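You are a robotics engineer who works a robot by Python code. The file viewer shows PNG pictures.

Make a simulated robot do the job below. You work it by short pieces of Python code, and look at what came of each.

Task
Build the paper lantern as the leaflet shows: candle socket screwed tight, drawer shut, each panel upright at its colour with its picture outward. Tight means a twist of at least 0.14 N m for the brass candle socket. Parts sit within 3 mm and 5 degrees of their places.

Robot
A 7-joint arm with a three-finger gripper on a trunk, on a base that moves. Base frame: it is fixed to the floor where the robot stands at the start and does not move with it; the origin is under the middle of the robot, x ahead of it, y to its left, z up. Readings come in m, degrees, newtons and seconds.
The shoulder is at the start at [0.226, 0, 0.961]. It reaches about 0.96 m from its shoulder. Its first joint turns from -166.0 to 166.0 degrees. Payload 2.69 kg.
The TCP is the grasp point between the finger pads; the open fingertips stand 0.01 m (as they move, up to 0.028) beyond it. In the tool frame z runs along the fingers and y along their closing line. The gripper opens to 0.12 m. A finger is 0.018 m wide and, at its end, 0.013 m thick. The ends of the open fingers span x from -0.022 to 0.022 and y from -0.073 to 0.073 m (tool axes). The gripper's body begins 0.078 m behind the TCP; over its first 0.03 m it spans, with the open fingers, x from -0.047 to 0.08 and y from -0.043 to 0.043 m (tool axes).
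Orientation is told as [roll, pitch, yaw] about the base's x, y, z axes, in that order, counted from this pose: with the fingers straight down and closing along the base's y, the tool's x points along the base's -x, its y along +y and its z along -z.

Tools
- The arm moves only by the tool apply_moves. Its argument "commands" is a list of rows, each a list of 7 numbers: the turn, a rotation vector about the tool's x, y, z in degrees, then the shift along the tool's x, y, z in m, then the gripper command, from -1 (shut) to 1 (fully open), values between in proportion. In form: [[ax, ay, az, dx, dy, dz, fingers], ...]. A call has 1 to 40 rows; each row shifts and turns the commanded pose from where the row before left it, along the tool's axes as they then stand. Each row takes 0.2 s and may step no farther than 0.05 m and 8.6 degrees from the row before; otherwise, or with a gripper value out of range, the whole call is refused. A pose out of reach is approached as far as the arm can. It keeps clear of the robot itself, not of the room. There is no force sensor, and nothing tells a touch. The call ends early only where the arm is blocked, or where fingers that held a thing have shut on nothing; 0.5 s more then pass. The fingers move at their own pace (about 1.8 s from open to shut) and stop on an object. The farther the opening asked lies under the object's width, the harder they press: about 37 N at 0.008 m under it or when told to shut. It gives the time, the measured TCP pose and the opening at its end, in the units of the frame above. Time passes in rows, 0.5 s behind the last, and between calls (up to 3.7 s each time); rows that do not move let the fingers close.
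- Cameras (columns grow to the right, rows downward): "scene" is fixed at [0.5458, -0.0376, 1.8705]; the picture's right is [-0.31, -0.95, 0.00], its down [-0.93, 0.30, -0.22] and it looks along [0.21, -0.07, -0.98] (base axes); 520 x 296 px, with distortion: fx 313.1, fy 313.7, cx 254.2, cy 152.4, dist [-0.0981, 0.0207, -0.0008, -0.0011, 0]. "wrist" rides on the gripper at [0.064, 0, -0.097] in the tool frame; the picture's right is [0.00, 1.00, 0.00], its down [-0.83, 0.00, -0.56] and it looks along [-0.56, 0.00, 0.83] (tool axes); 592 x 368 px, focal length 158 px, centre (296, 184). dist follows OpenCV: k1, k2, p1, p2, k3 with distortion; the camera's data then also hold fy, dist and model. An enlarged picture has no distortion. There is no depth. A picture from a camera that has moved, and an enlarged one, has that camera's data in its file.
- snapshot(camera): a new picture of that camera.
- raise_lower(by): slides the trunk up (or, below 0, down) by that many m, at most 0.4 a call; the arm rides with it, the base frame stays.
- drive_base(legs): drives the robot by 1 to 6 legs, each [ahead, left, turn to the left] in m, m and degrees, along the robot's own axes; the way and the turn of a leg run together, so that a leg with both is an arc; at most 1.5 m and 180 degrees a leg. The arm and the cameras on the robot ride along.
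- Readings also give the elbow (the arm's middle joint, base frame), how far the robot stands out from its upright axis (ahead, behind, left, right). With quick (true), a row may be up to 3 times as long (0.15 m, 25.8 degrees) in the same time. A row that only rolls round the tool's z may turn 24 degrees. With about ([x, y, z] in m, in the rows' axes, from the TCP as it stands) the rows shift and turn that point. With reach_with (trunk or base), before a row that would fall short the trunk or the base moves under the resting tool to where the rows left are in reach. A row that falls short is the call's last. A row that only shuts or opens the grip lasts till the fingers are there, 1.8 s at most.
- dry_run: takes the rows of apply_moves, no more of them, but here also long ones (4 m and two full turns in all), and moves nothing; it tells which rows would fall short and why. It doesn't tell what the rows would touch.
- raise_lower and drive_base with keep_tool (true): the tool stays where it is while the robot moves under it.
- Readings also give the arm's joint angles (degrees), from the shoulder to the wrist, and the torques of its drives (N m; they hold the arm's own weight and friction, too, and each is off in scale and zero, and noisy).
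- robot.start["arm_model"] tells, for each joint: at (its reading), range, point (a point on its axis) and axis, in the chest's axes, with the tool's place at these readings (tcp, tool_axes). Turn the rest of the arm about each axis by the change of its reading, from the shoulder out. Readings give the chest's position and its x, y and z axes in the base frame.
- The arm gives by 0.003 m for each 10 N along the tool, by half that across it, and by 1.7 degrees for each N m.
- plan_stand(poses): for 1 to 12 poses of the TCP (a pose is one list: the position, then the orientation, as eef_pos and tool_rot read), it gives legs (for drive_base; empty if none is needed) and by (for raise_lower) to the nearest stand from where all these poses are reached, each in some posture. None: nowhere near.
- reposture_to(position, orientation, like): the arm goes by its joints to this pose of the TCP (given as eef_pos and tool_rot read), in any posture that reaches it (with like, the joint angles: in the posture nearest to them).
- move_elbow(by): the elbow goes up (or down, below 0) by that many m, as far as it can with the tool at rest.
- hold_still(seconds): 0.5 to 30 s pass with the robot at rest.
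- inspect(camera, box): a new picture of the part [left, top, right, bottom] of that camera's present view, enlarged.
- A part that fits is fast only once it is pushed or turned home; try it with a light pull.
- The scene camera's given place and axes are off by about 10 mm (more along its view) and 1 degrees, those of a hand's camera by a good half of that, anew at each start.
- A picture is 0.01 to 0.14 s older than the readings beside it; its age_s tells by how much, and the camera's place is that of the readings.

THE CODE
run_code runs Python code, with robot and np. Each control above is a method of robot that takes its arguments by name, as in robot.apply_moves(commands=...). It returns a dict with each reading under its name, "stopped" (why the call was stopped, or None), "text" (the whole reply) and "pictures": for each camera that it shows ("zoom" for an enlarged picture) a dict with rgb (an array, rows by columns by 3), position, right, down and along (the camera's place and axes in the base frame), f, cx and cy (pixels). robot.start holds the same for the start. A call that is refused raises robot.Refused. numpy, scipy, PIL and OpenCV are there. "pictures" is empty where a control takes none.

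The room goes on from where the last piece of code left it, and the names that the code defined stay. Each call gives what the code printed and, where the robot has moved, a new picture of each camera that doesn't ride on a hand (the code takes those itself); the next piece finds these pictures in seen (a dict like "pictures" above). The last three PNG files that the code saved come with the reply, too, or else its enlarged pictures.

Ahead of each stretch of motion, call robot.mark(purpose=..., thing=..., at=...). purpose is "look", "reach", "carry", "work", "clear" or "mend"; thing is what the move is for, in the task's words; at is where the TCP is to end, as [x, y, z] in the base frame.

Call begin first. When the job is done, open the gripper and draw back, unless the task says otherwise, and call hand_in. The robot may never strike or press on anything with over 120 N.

Request:
begin()

```text
The code runs in /workdir/runs/start0.
t: 0.0
eef_pos: [0.45, -0.2112, 1.0179]
tool_rot: [0.0, -0.1, 0.0]
opening: 0.1203
joint angles: [-25.0, 112.0, 51.4, 119.3, 49.9, 108.8, 71.1]
joint torques: [0.97, 12.38, -7.71, -5.29, -0.05, 0.06, -0.13]
elbow: [0.5335, 0.1122, 1.1174]
trunk travel left (down, up): [-0.538, 0.075]
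robot x, y, heading: [0.002, 0.0001, -0.0]
stands out: [0.608, 0.306, 0.306, 0.306]
chest position: [0.1262, 0.0006, 0.9619]
chest axes: [[1.0, 0.0, 0.0], [0.0, 1.0, 0.0], [0.0, 0.0, 1.0]]
at 0 s; pictures: scene
```

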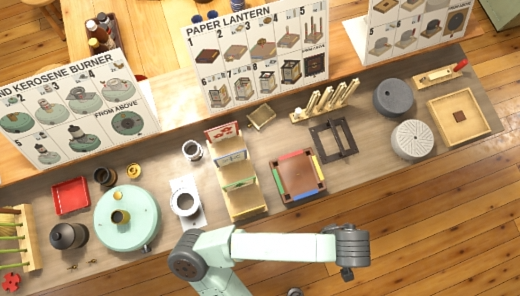

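```python
print(robot.start.keys())
print(robot.start['text'])
print(robot.start['arm_model'])
from PIL import Image
def save(p,name):
    Image.fromarray(p['rgb']).save(name)
r=robot.inspect(camera='scene',box=[180,0,340,115]); p=r['pictures']['zoom']; print({k:v for k,v in p.items() if k!='rgb'},p['rgb'].shape); save(p,'a.png')
r=robot.inspect(camera='scene',box=[190,75,380,230]); p=r['pictures']['zoom']; save(p,'b.png')
r=robot.snapshot(camera='wrist'); p=r['pictures']['wrist']; save(p,'c.png');print({k:v for k,v in p.items() if k!='rgb'},p['rgb'].shape)
```

```text
dict_keys(['stopped', 'text', 't', 'eef_pos', 'tool_rot', 'opening', 'joint angles', 'joint torques', 'elbow', 'trunk travel left (down, up)', 'robot x, y, heading', 'stands out', 'chest position', 'chest axes', 'pictures', 'arm_model'])
t: 0.0
eef_pos: [0.45, -0.2112, 1.0179]
tool_rot: [0.0, -0.1, 0.0]
opening: 0.1203
joint angles: [-25.0, 112.0, 51.4, 119.3, 49.9, 108.8, 71.1]
joint torques: [0.97, 12.38, -7.71, -5.29, -0.05, 0.06, -0.13]
elbow: [0.5335, 0.1122, 1.1174]
trunk travel left (down, up): [-0.538, 0.075]
robot x, y, heading: [0.002, 0.0001, -0.0]
stands out: [0.608, 0.306, 0.306, 0.306]
chest position: [0.1262, 0.0006, 0.9619]
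chest axes: [[1.0, 0.0, 0.0], [0.0, 1.0, 0.0], [0.0, 0.0, 1.0]]
{'at': [-25.0, 111.97, 51.39, 119.27, 49.95, 108.75, 71.09], 'range': [[-164.0, 164.0], [-66.0, 124.0], [-147.0, 147.0], [2.0, 147.0], [-164.0, 164.0], [-115.0, 115.0], [-172.0, 172.0]], 'point': [[0.1, 0.0, 0.1], [0.1, 0.0, 0.0], [0.1908, 0.0423, 0.0404], [0.4068, 0.1126, 0.1551], [0.3993, 0.0076, 0.2137], [0.324, -0.2116, 0.2925], [0.324, -0.2116, 0.2225]], 'axis': [[0.0, 0.0, -1.0], [0.4227, -0.9063, 0.0], [0.8405, 0.392, 0.3741], [0.5287, -0.442, -0.7247], [-0.3074, -0.8955, 0.3219], [0.9458, -0.3247, 0.0], [-0.0001, -0.0004, -1.0]], 'slides': [False, False, False, False, False, False, False], 'tcp': [0.324, -0.2117, 0.0571], 'tool_axes': [[-1.0, 0.0006, 0.0001], [0.0006, 1.0, -0.0004], [-0.0001, -0.0004, -1.0]]}
{'position': array([ 0.5458, -0.0376,  1.8705]), 'right': array([-0.3072, -0.9516,  0.    ]), 'down': array([-0.9284,  0.2997, -0.2198]), 'along': array([ 0.2092, -0.0675, -0.9755]), 'f': 775.0, 'cx': 244.6, 'cy': 387.8, 'age_s': 0.044} (295, 520, 3)
{'position': array([ 0.3867, -0.2126,  1.1144]), 'right': array([-4.e-03,  1.e+00, -6.e-04]), 'down': array([0.8314, 0.0037, 0.5557]), 'along': array([ 0.5557,  0.0017, -0.8314]), 'f': 158.3, 'cx': 296.0, 'cy': 184.0, 'age_s': 0.031} (368, 592, 3)
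at 0 s; pictures: a.png, b.png, c.png
```

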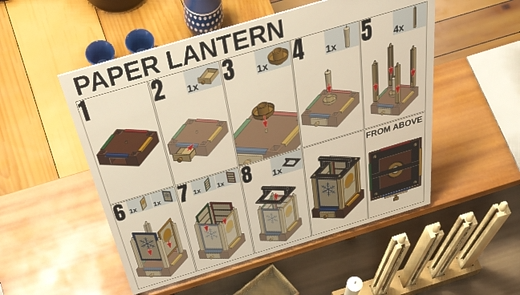

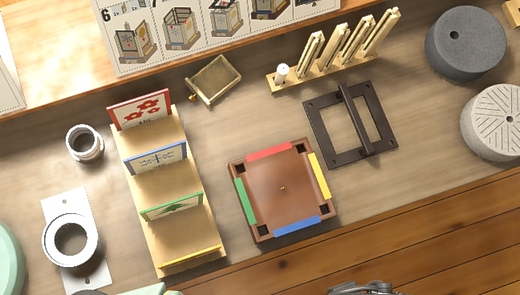

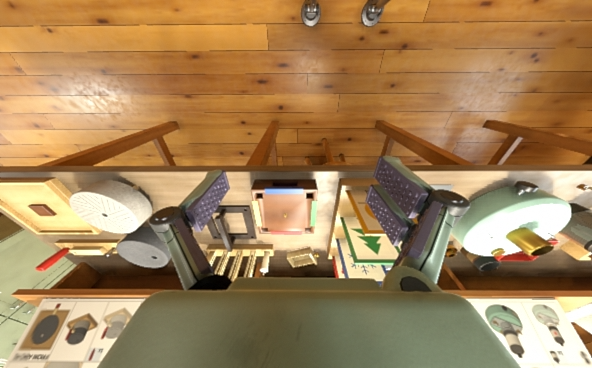

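```python
import cv2
def zoom(cam,box):
    return robot.inspect(camera=cam,box=box)['pictures']['zoom']
def up(a,s): return cv2.resize(a,None,fx=s,fy=s,interpolation=cv2.INTER_CUBIC)
def mosaic(ims,cols,name,s=1):
    h=max(i.shape[0] for i in ims);w=max(i.shape[1] for i in ims)
    rows=(len(ims)+cols-1)//cols
    M=np.zeros((rows*h,cols*w,3),np.uint8)
    for k,i in enumerate(ims):
        M[(k//cols)*h:(k//cols)*h+i.shape[0],(k%cols)*w:(k%cols)*w+i.shape[1]]=i
    Image.fromarray(up(M,s) if s!=1 else M).save(name)
ims=[zoom('scene',b)['rgb'] for b in ([185,25,255,70],[240,15,310,60],[270,0,340,50])]
mosaic(ims,2,'a.png',1.6)
ims=[zoom('scene',b)['rgb'] for b in ([195,68,265,113],[245,55,315,100],[275,45,345,90])]
mosaic(ims,2,'b.png',1.6)
print([i.shape for i in ims])
```

```text
[(295, 520, 3), (295, 520, 3), (295, 520, 3)]
at 0 s; pictures: a.png, b.png
```

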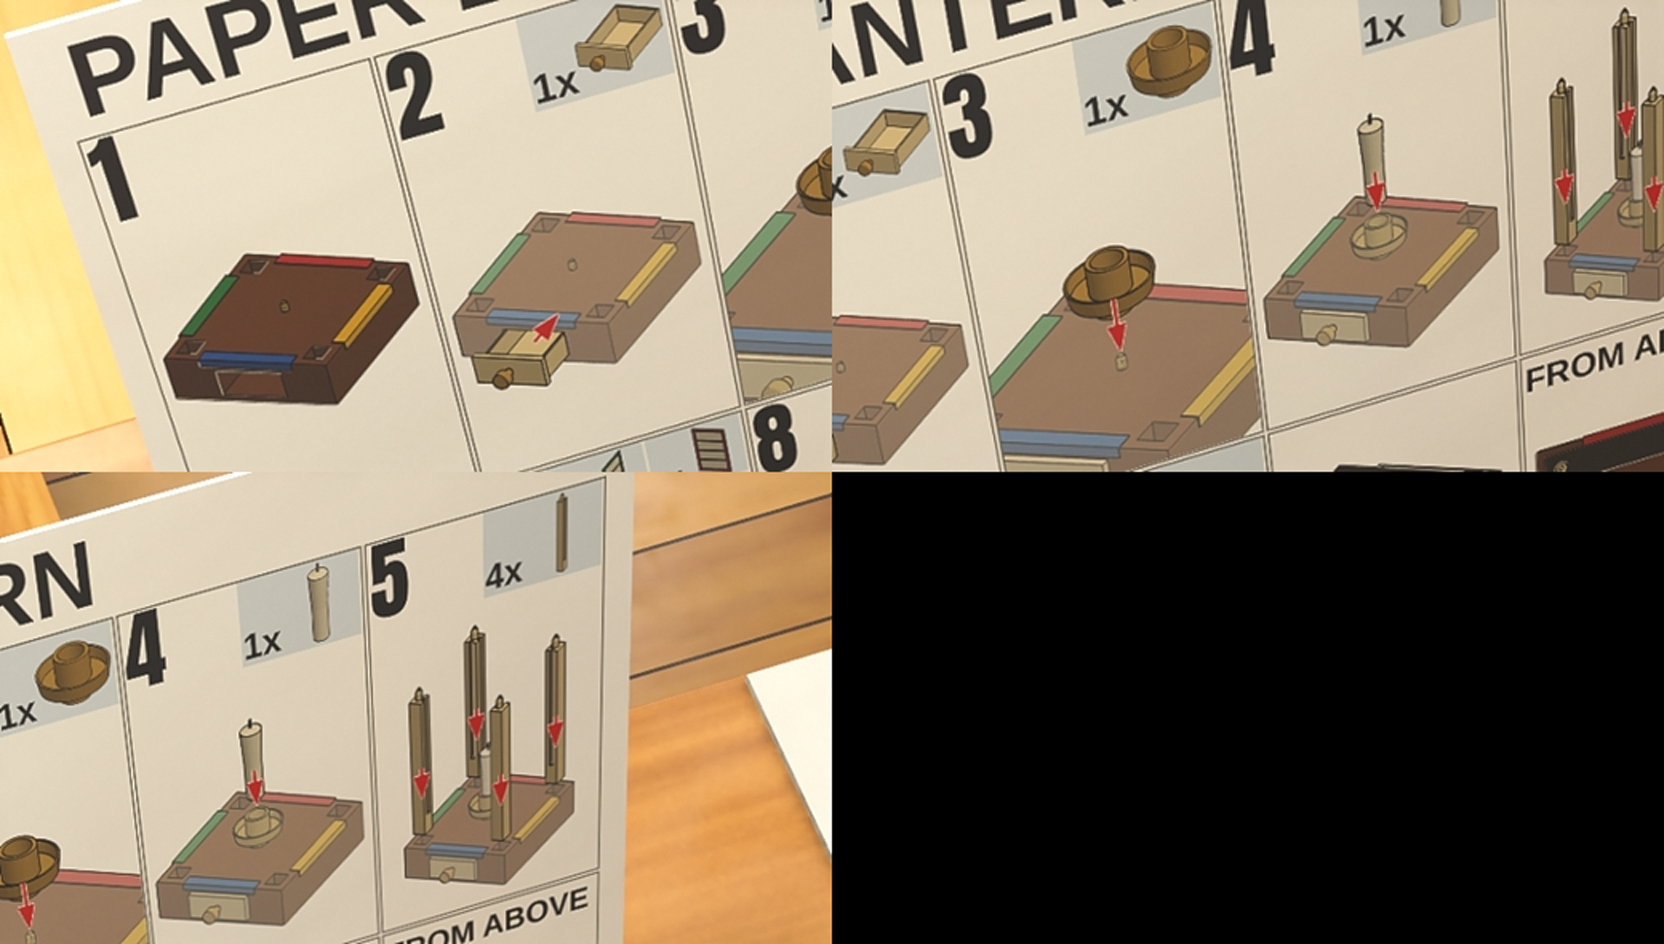

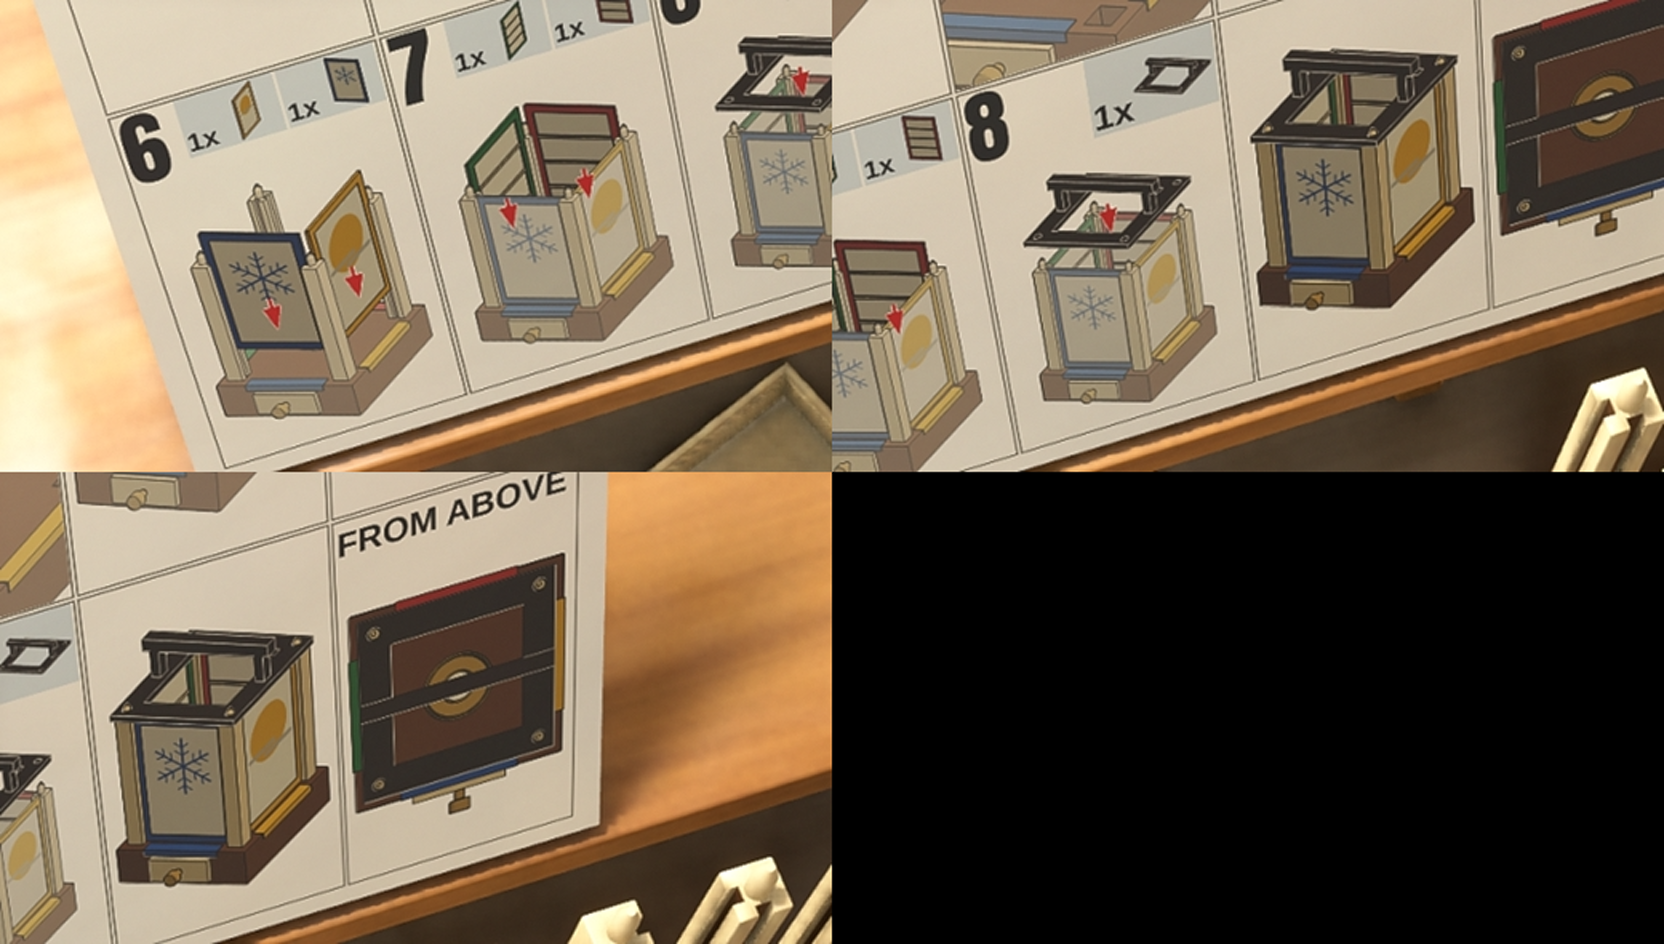

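```python
ims=[zoom('scene',b)['rgb'] for b in ([255,145,345,210],[285,75,375,125],[225,90,305,140],[295,110,380,170])]
mosaic(ims,2,'a.png',1.6)
ims=[zoom('scene',b)['rgb'] for b in ([190,115,275,170],[200,165,285,225],[85,150,170,200],[30,140,220,280])]
mosaic(ims,2,'b.png',1.6)
ims=[zoom('scene',b)['rgb'] for b in ([0,45,160,170],[350,0,520,170])]
mosaic(ims,2,'c.png',1.6)
```

```text
at 0 s; pictures: a.png, b.png, c.png
```

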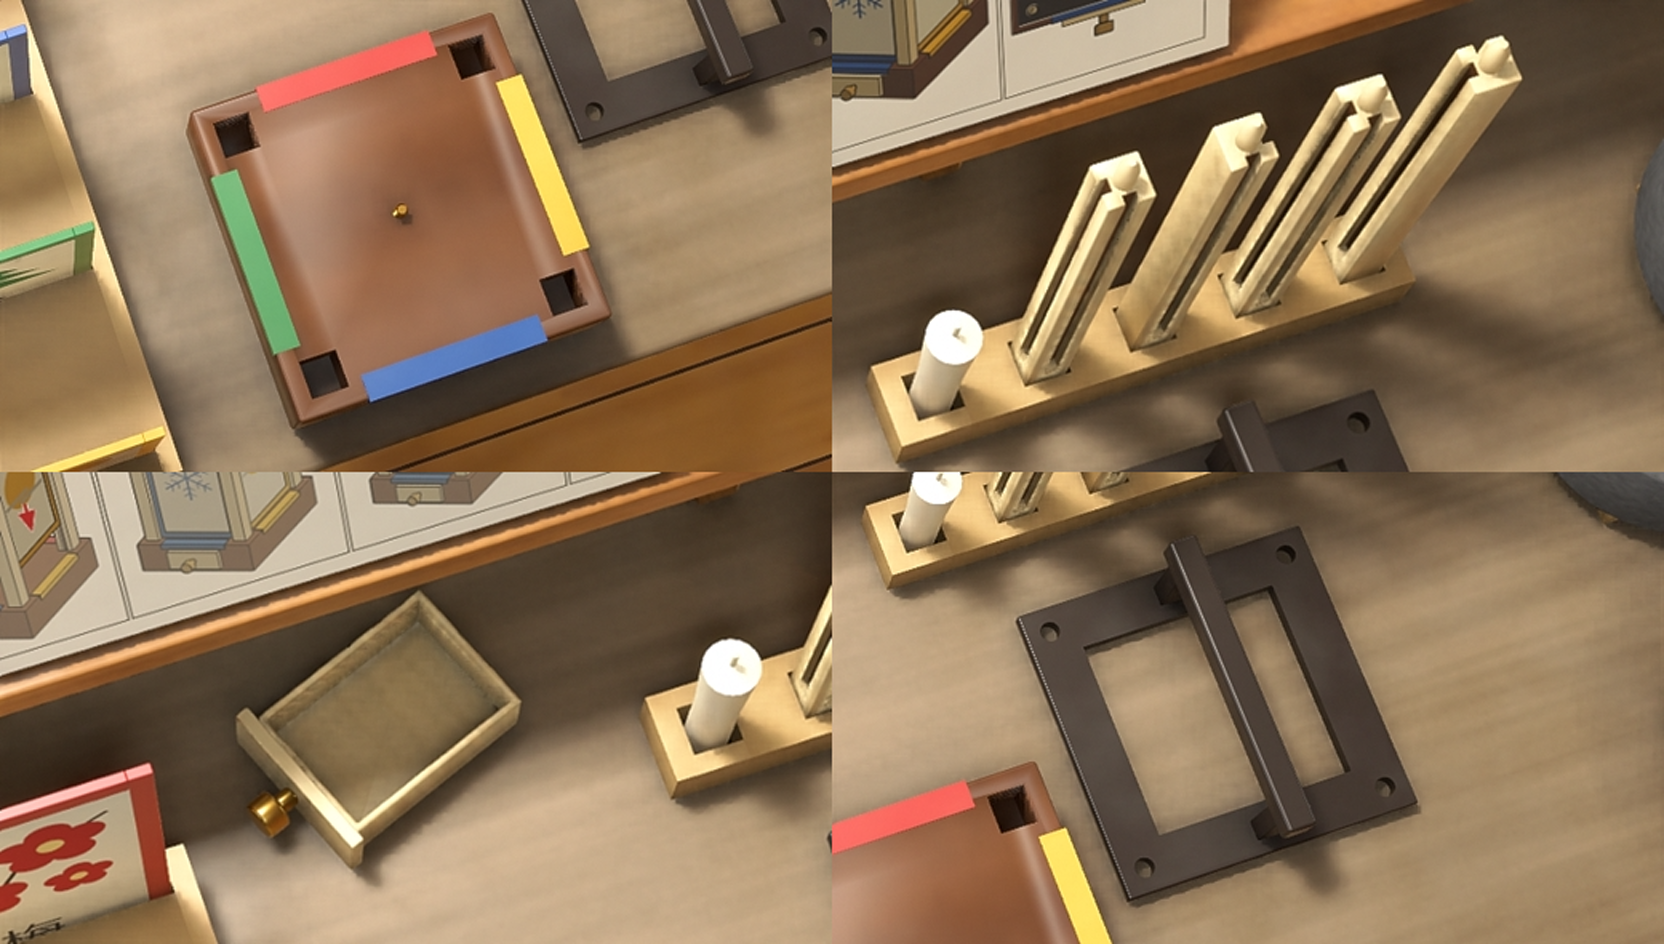

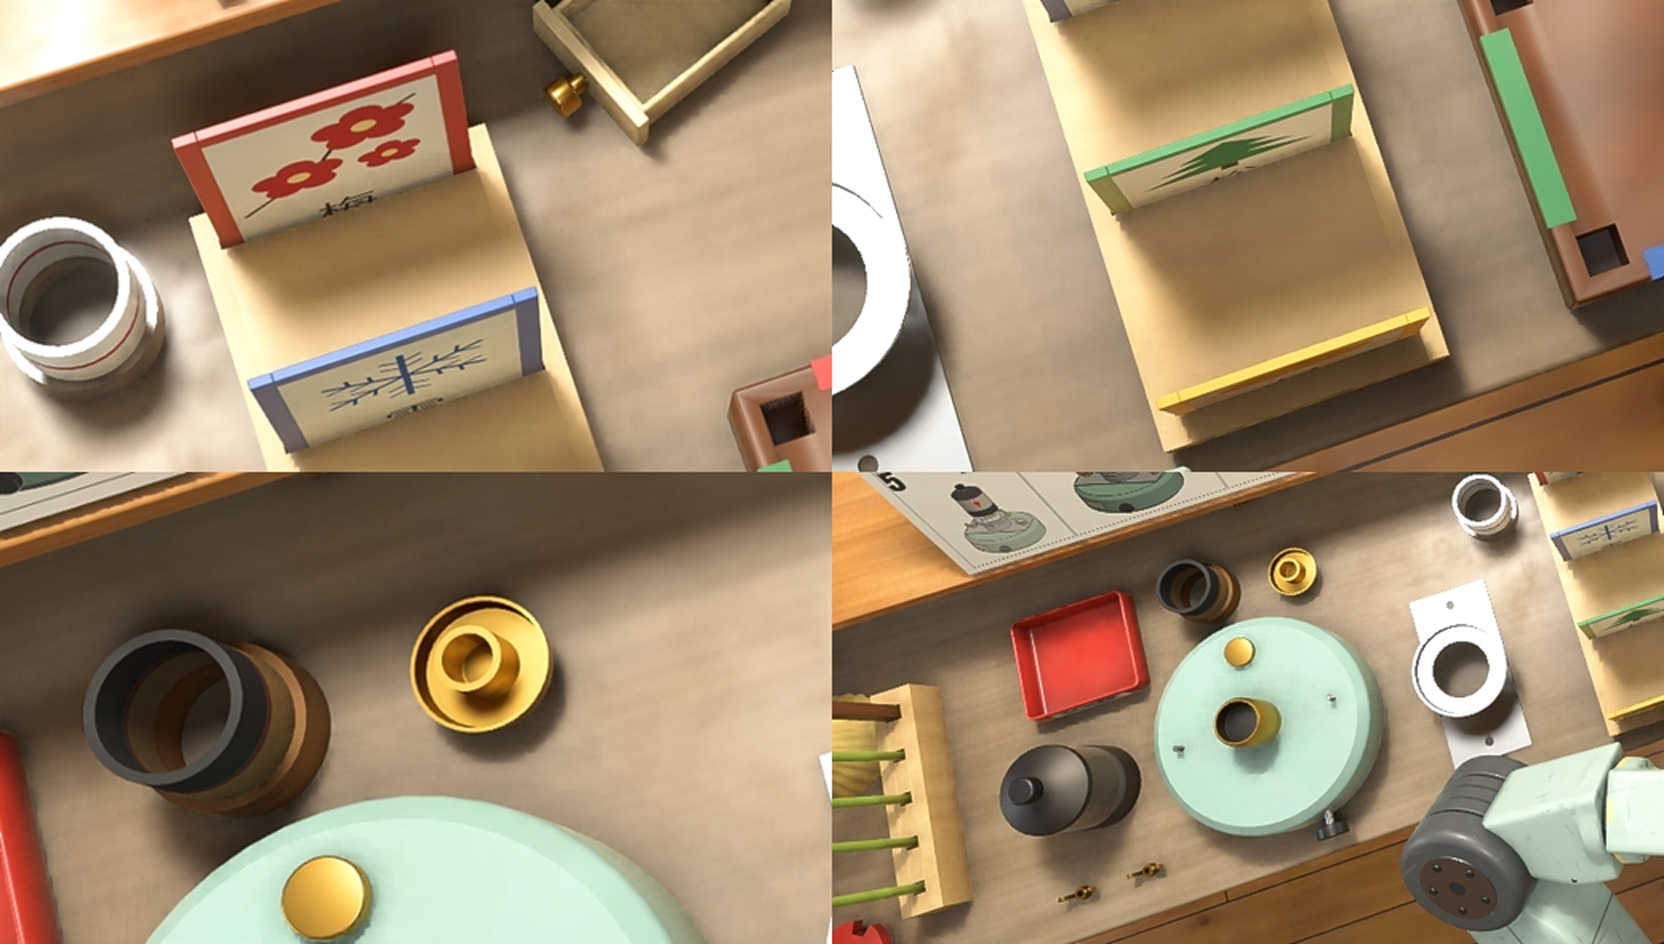

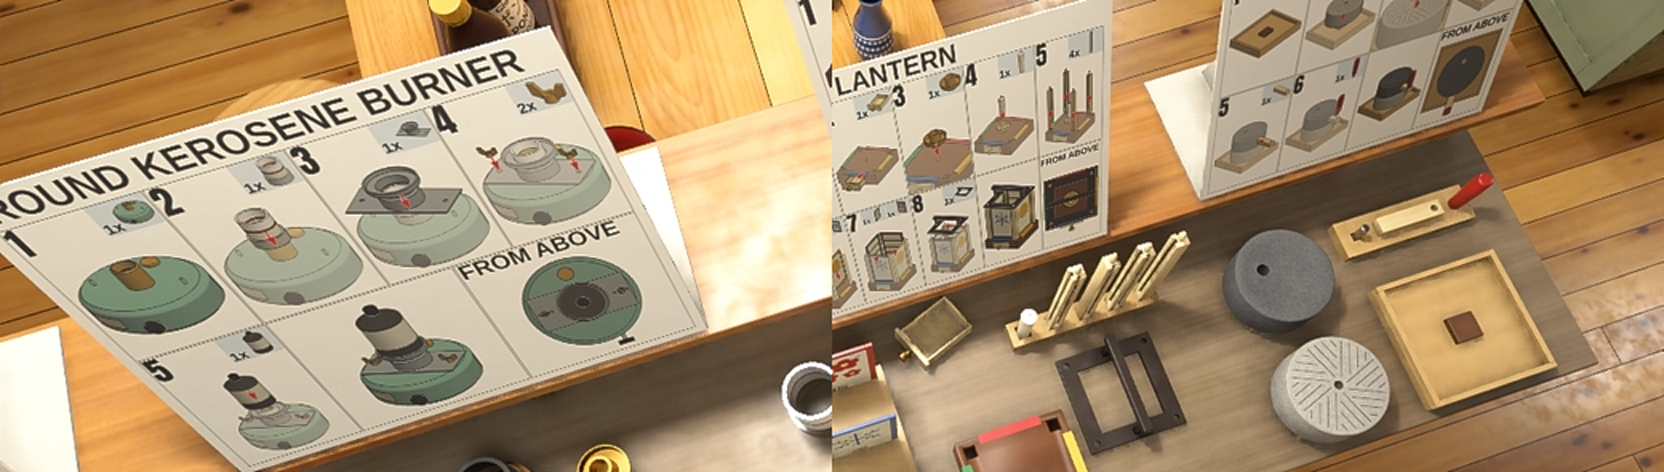

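```python
import pickle, os
def ray(p,u,v):
    d=np.array(p['along'])+np.array(p['right'])*(u-p['cx'])/p['f']+np.array(p['down'])*(v-p['cy'])/p['f']
    return np.array(p['position']),d/np.linalg.norm(d)
def proj(p,X):
    X=np.asarray(X,float);d=X-np.array(p['position'])
    z=d@np.array(p['along'])
    return np.stack([p['cx']+p['f']*(d@np.array(p['right']))/z,p['cy']+p['f']*(d@np.array(p['down']))/z],-1)
def onz(p,u,v,z):
    o,d=ray(p,u,v);return o+d*(z-o[2])/d[2]
def tri(obs):
    A=np.zeros((3,3));b=np.zeros(3)
    R=[ray(*o) for o in obs]
    for o,d in R:
        M=np.eye(3)-np.outer(d,d);A+=M;b+=M@o
    X=np.linalg.solve(A,b)
    return X,[float(np.linalg.norm(np.cross(X-o,d))) for o,d in R]
def show(p,name,s=2.5,grid=True,pts=None):
    a=up(p['rgb'],s).copy()
    if grid:
        h,w=p['rgb'].shape[:2]
        for u in range(0,w,50):
            x=int((u+.5)*s); cv2.line(a,(x,0),(x,12),(0,255,255),1); cv2.putText(a,str(u),(x+2,24),0,0.45,(0,255,255),1)
            for v in range(0,h,50):
                y=int((v+.5)*s); cv2.drawMarker(a,(x,y),(0,255,255),0,7,1)
        for v in range(0,h,50):
            y=int((v+.5)*s); cv2.line(a,(0,y),(12,y),(0,255,255),1); cv2.putText(a,str(v),(14,y+4),0,0.45,(0,255,255),1)
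    if pts is not None:
        for q in proj(p,np.array(pts)):
            cv2.drawMarker(a,(int((q[0]+.5)*s),int((q[1]+.5)*s)),(255,0,255),0,11,1)
    Image.fromarray(a).save(name)
np.set_printoptions(precision=4,suppress=True)
P={}
P['w0_base']=zoom('wrist',[235,170,335,240]); show(P['w0_base'],'a.png')
P['w0_posts']=zoom('wrist',[195,200,330,285]); show(P['w0_posts'],'b.png')
P['s0_base']=zoom('scene',[255,145,345,210]); show(P['s0_base'],'c.png')
for k in P: print(k,P[k]['f'],P[k]['cx'],P[k]['cy'],P[k]['rgb'].shape)
```

```text
w0_base 832.4 353.8 73.6 (368, 592, 3)
w0_posts 685.5 441.0 -69.3 (368, 592, 3)
s0_base 1407.9 51.2 33.3 (295, 520, 3)
at 0 s; pictures: a.png, b.png, c.png
```

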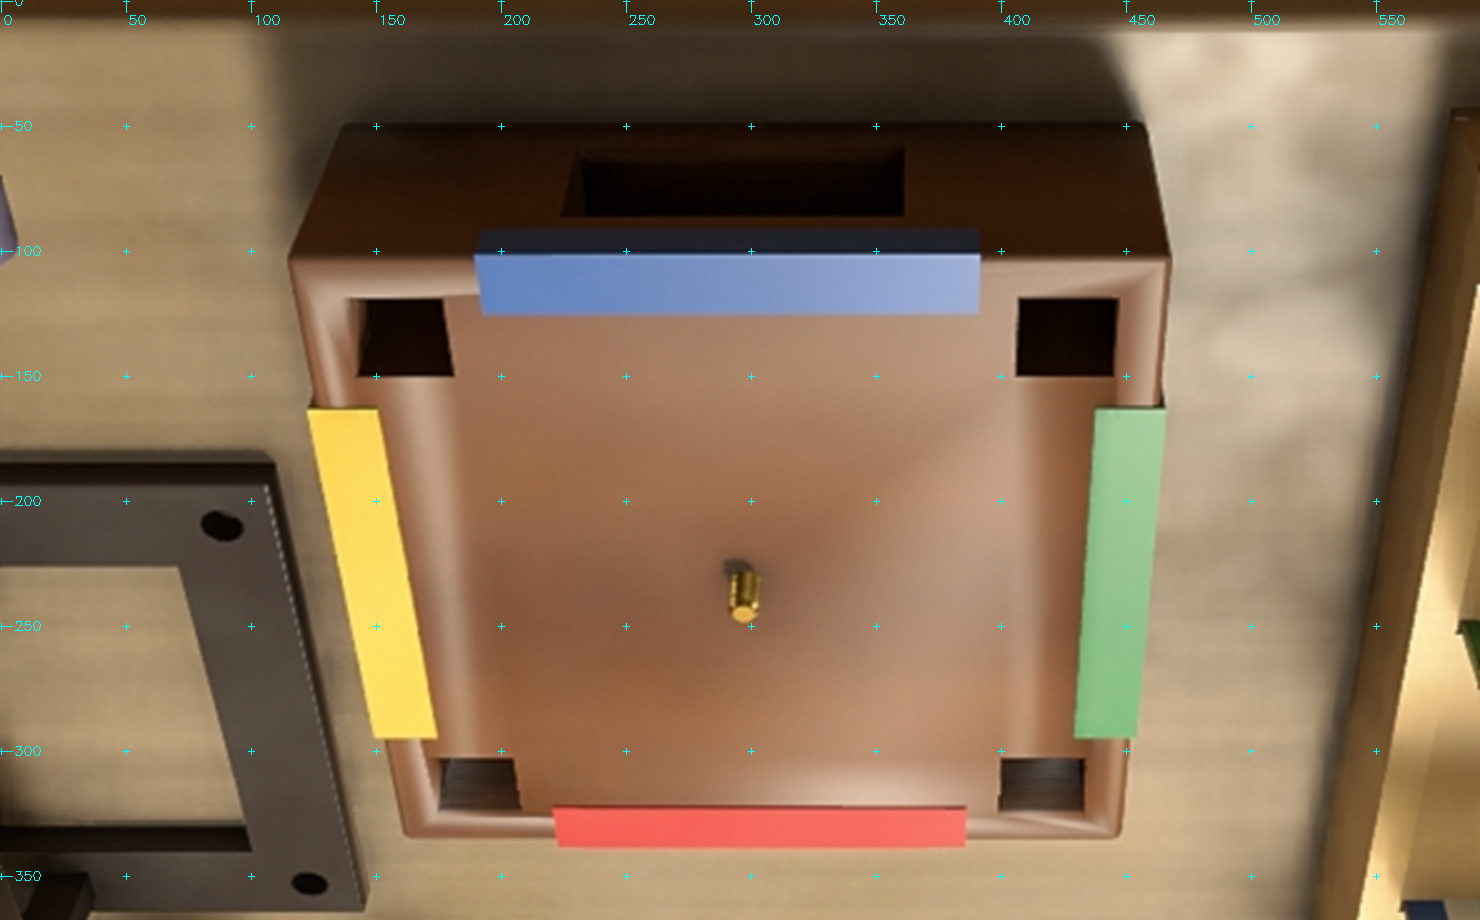

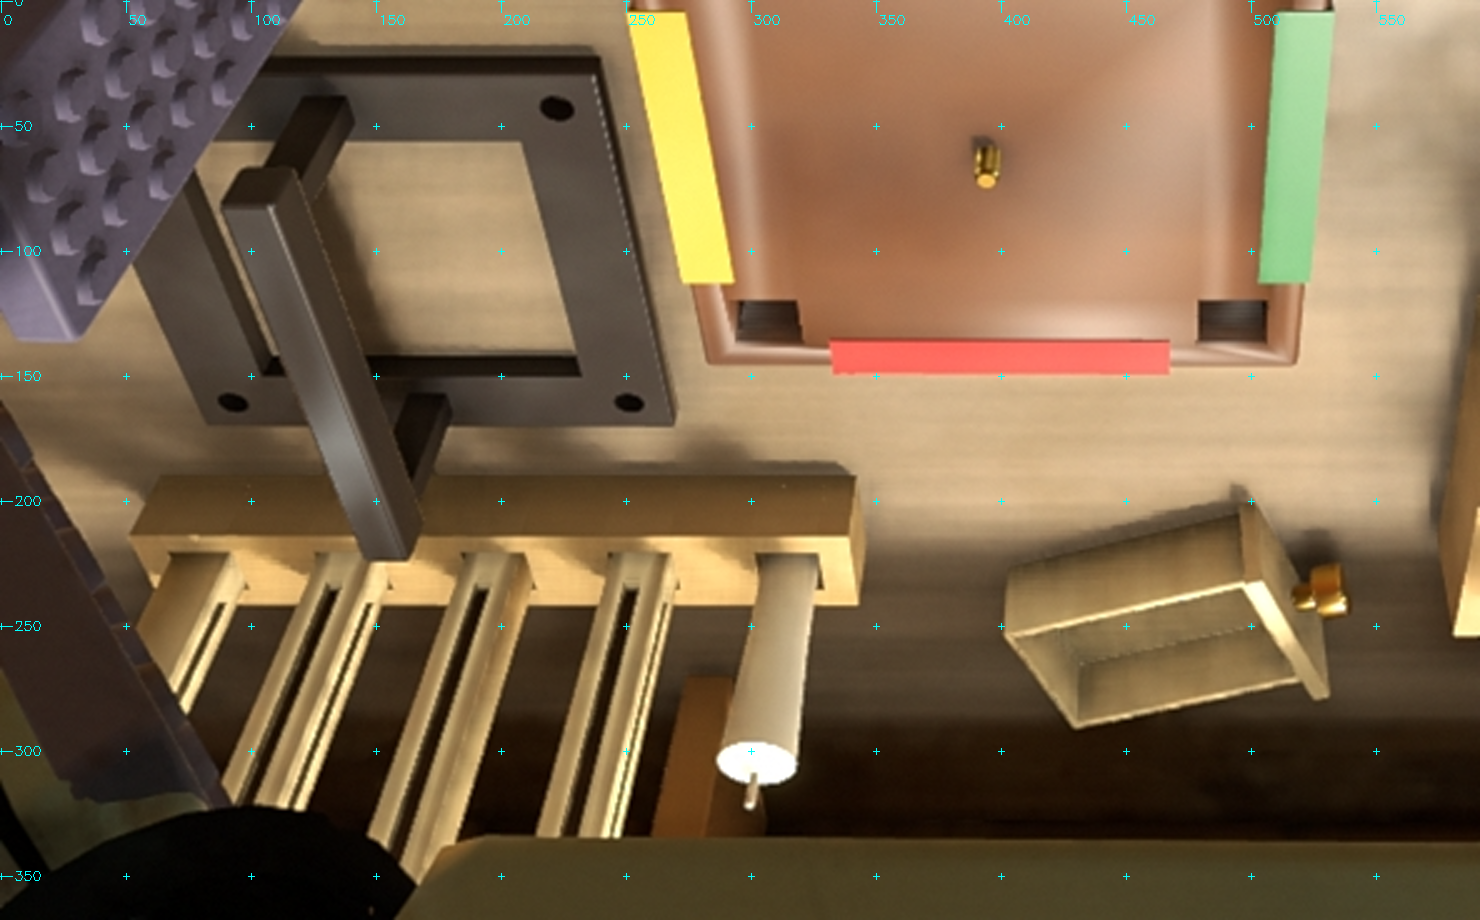

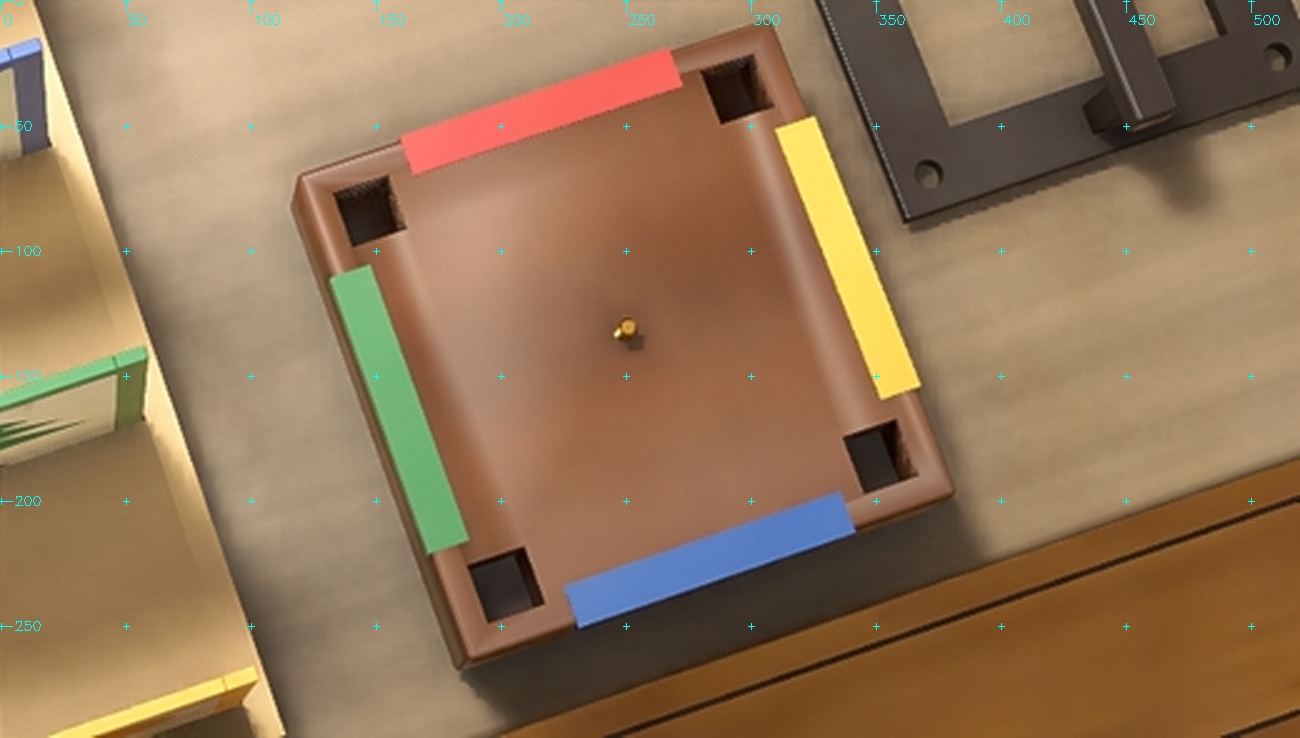

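```python
def D(k,x,y,s=2.5): return (P[k],x/s-.5,y/s-.5)
pairs={'blue n -y':((474,255),(855,531)),'blue n +y':((981,254),(579,628)),'blue f -y':((481,315),(840,491)),'blue f +y':((980,314),(564,586)),
'red n -y':((553,808),(682,85)),'red n +y':((966,808),(413,174)),'red f -y':((557,846),(669,47)),'red f +y':((965,847),(400,136)),
'stud top':((743,614),(628,327)),
'hole n+y, n+y':((1118,298),(486,623)),'hole n+y, f-y':((1016,376),(525,547)),
'hole n-y, n-y':((345,298),(918,474)),'hole n-y, f+y':((455,376),(843,437)),
'frame hole n+y':((222,526),(929,174)),}
for k,(a,b) in pairs.items():
    X,e=tri([D('w0_base',*a),D('s0_base',*b)]);print(k,X,np.round(e,4))
P['w0_L']=zoom('wrist',[296,150,592,334]); show(P['w0_L'],'a.png')
P['w0_R']=zoom('wrist',[0,150,296,334]); show(P['w0_R'],'b.png')
P['w0_M']=zoom('wrist',[148,80,444,264]); show(P['w0_M'],'c.png')
```

```text
blue n -y [ 0.5742 -0.2711  0.8528] [0.0045 0.0045]
blue n +y [ 0.5749 -0.1897  0.8479] [0.0077 0.0077]
blue f -y [ 0.5864 -0.2713  0.852 ] [0.0046 0.0046]
blue f +y [ 0.5875 -0.1896  0.8471] [0.0075 0.0075]
red n -y [ 0.7155 -0.2717  0.8418] [0.0052 0.0052]
red n +y [ 0.7164 -0.1884  0.8394] [0.0074 0.0074]
red f -y [ 0.7279 -0.2721  0.841 ] [0.0052 0.0052]
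red f +y [ 0.7286 -0.1884  0.8392] [0.0072 0.0072]
stud top [ 0.6511 -0.2307  0.852 ] [0.0062 0.0062]
hole n+y, n+y [ 0.5855 -0.1662  0.8439] [0.0089 0.0089]
hole n+y, f-y [ 0.6017 -0.183   0.845 ] [0.0077 0.0077]
hole n-y, n-y [ 0.5838 -0.2935  0.8516] [0.0035 0.0035]
hole n-y, f+y [ 0.6009 -0.2778  0.8495] [0.0042 0.0042]
frame hole n+y [ 0.6704 -0.3389  0.8112] [0.0032 0.0032]
at 0 s; pictures: a.png, b.png, c.png
```

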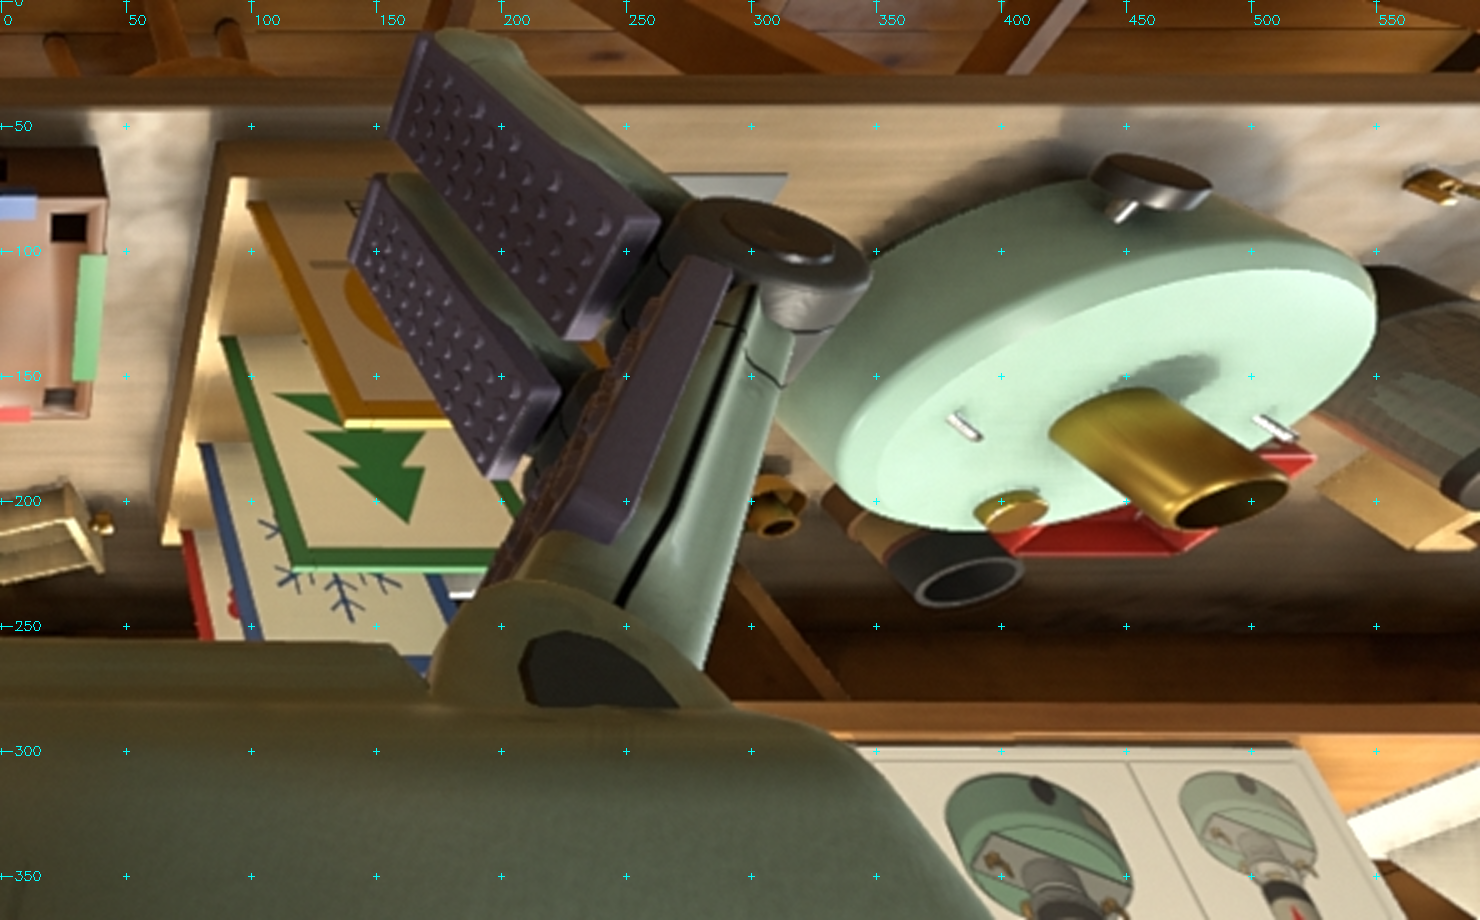

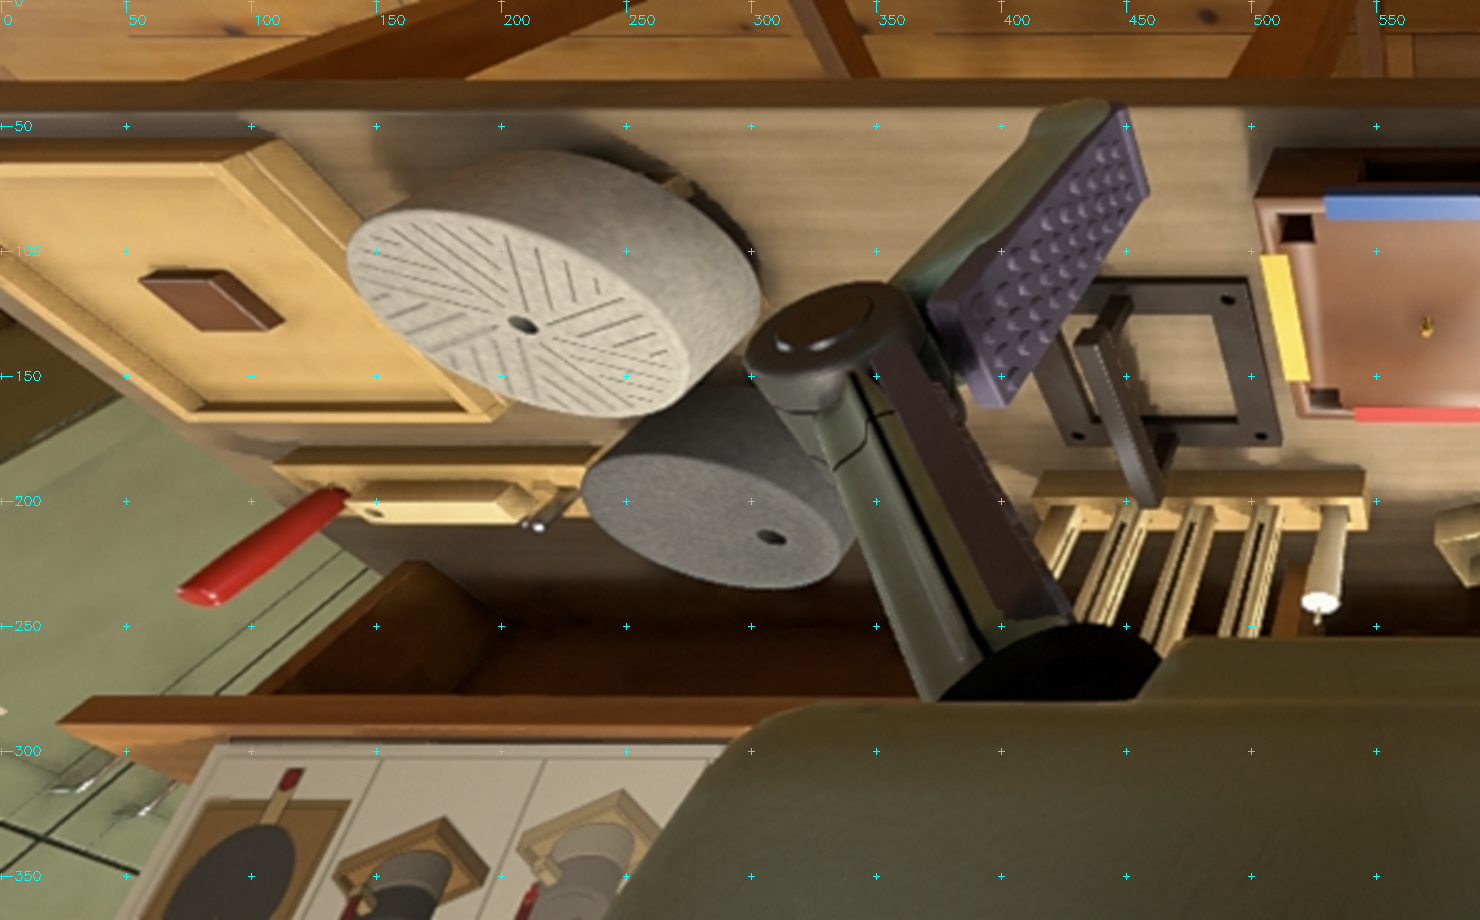

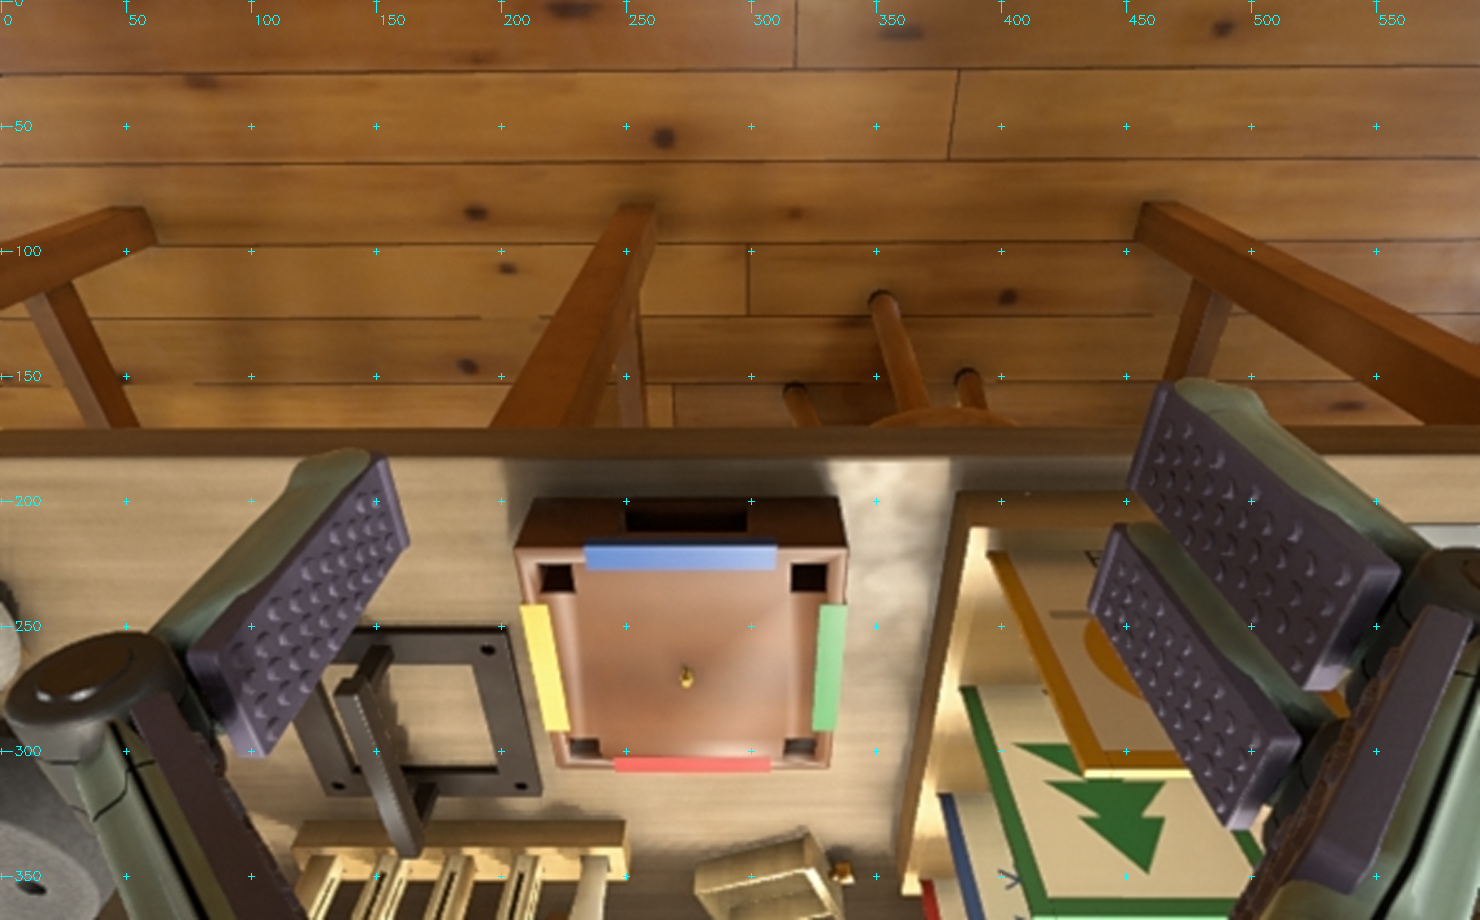

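```python
r=robot.snapshot(camera='wrist'); print(r['text']); print({k:v for k,v in r.items() if k not in('pictures','text')})
p=r['pictures']['wrist']; print({k:(v.tolist() if hasattr(v,'tolist') else v) for k,v in p.items() if k!='rgb'})
r=robot.inspect(camera='wrist',box=[150,150,250,240]); print(r['text']); P['w0_f1']=r['pictures']['zoom']; show(P['w0_f1'],'a.png')
P['w0_f2']=zoom('wrist',[350,150,450,250]); show(P['w0_f2'],'b.png')
P['s0_arm']=zoom('scene',[290,210,410,296]); show(P['s0_arm'],'c.png')
print([m for m in dir(robot) if not m.startswith('_')])
print({k:(v.tolist() if hasattr(v,'tolist') else v) for k,v in robot.start['pictures']['scene'].items() if k!='rgb'})
```

```text
taken
{'stopped': None, 'taken': ''}
{'position': [0.3867, -0.2126, 1.1144], 'right': [-0.004, 1.0, -0.0006], 'down': [0.8314, 0.0037, 0.5557], 'along': [0.5557, 0.0017, -0.8314], 'f': 158.3, 'cx': 296.0, 'cy': 184.0, 'age_s': 0.031}
4.09 times; it has an f, cx and cy of its own
['Refused', 'start']
{'position': [0.5458, -0.0376, 1.8705], 'right': [-0.3072, -0.9516, 0.0], 'down': [-0.9284, 0.2997, -0.2198], 'along': [0.2092, -0.0675, -0.9755], 'f': 313.1, 'cx': 254.2, 'cy': 152.4, 'fy': 313.7, 'dist': [-0.0981, 0.0207, -0.0008, -0.0011, 0.0], 'model': 'radial', 'age_s': 0.044}
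at 0 s; pictures: a.png, b.png, c.png
```

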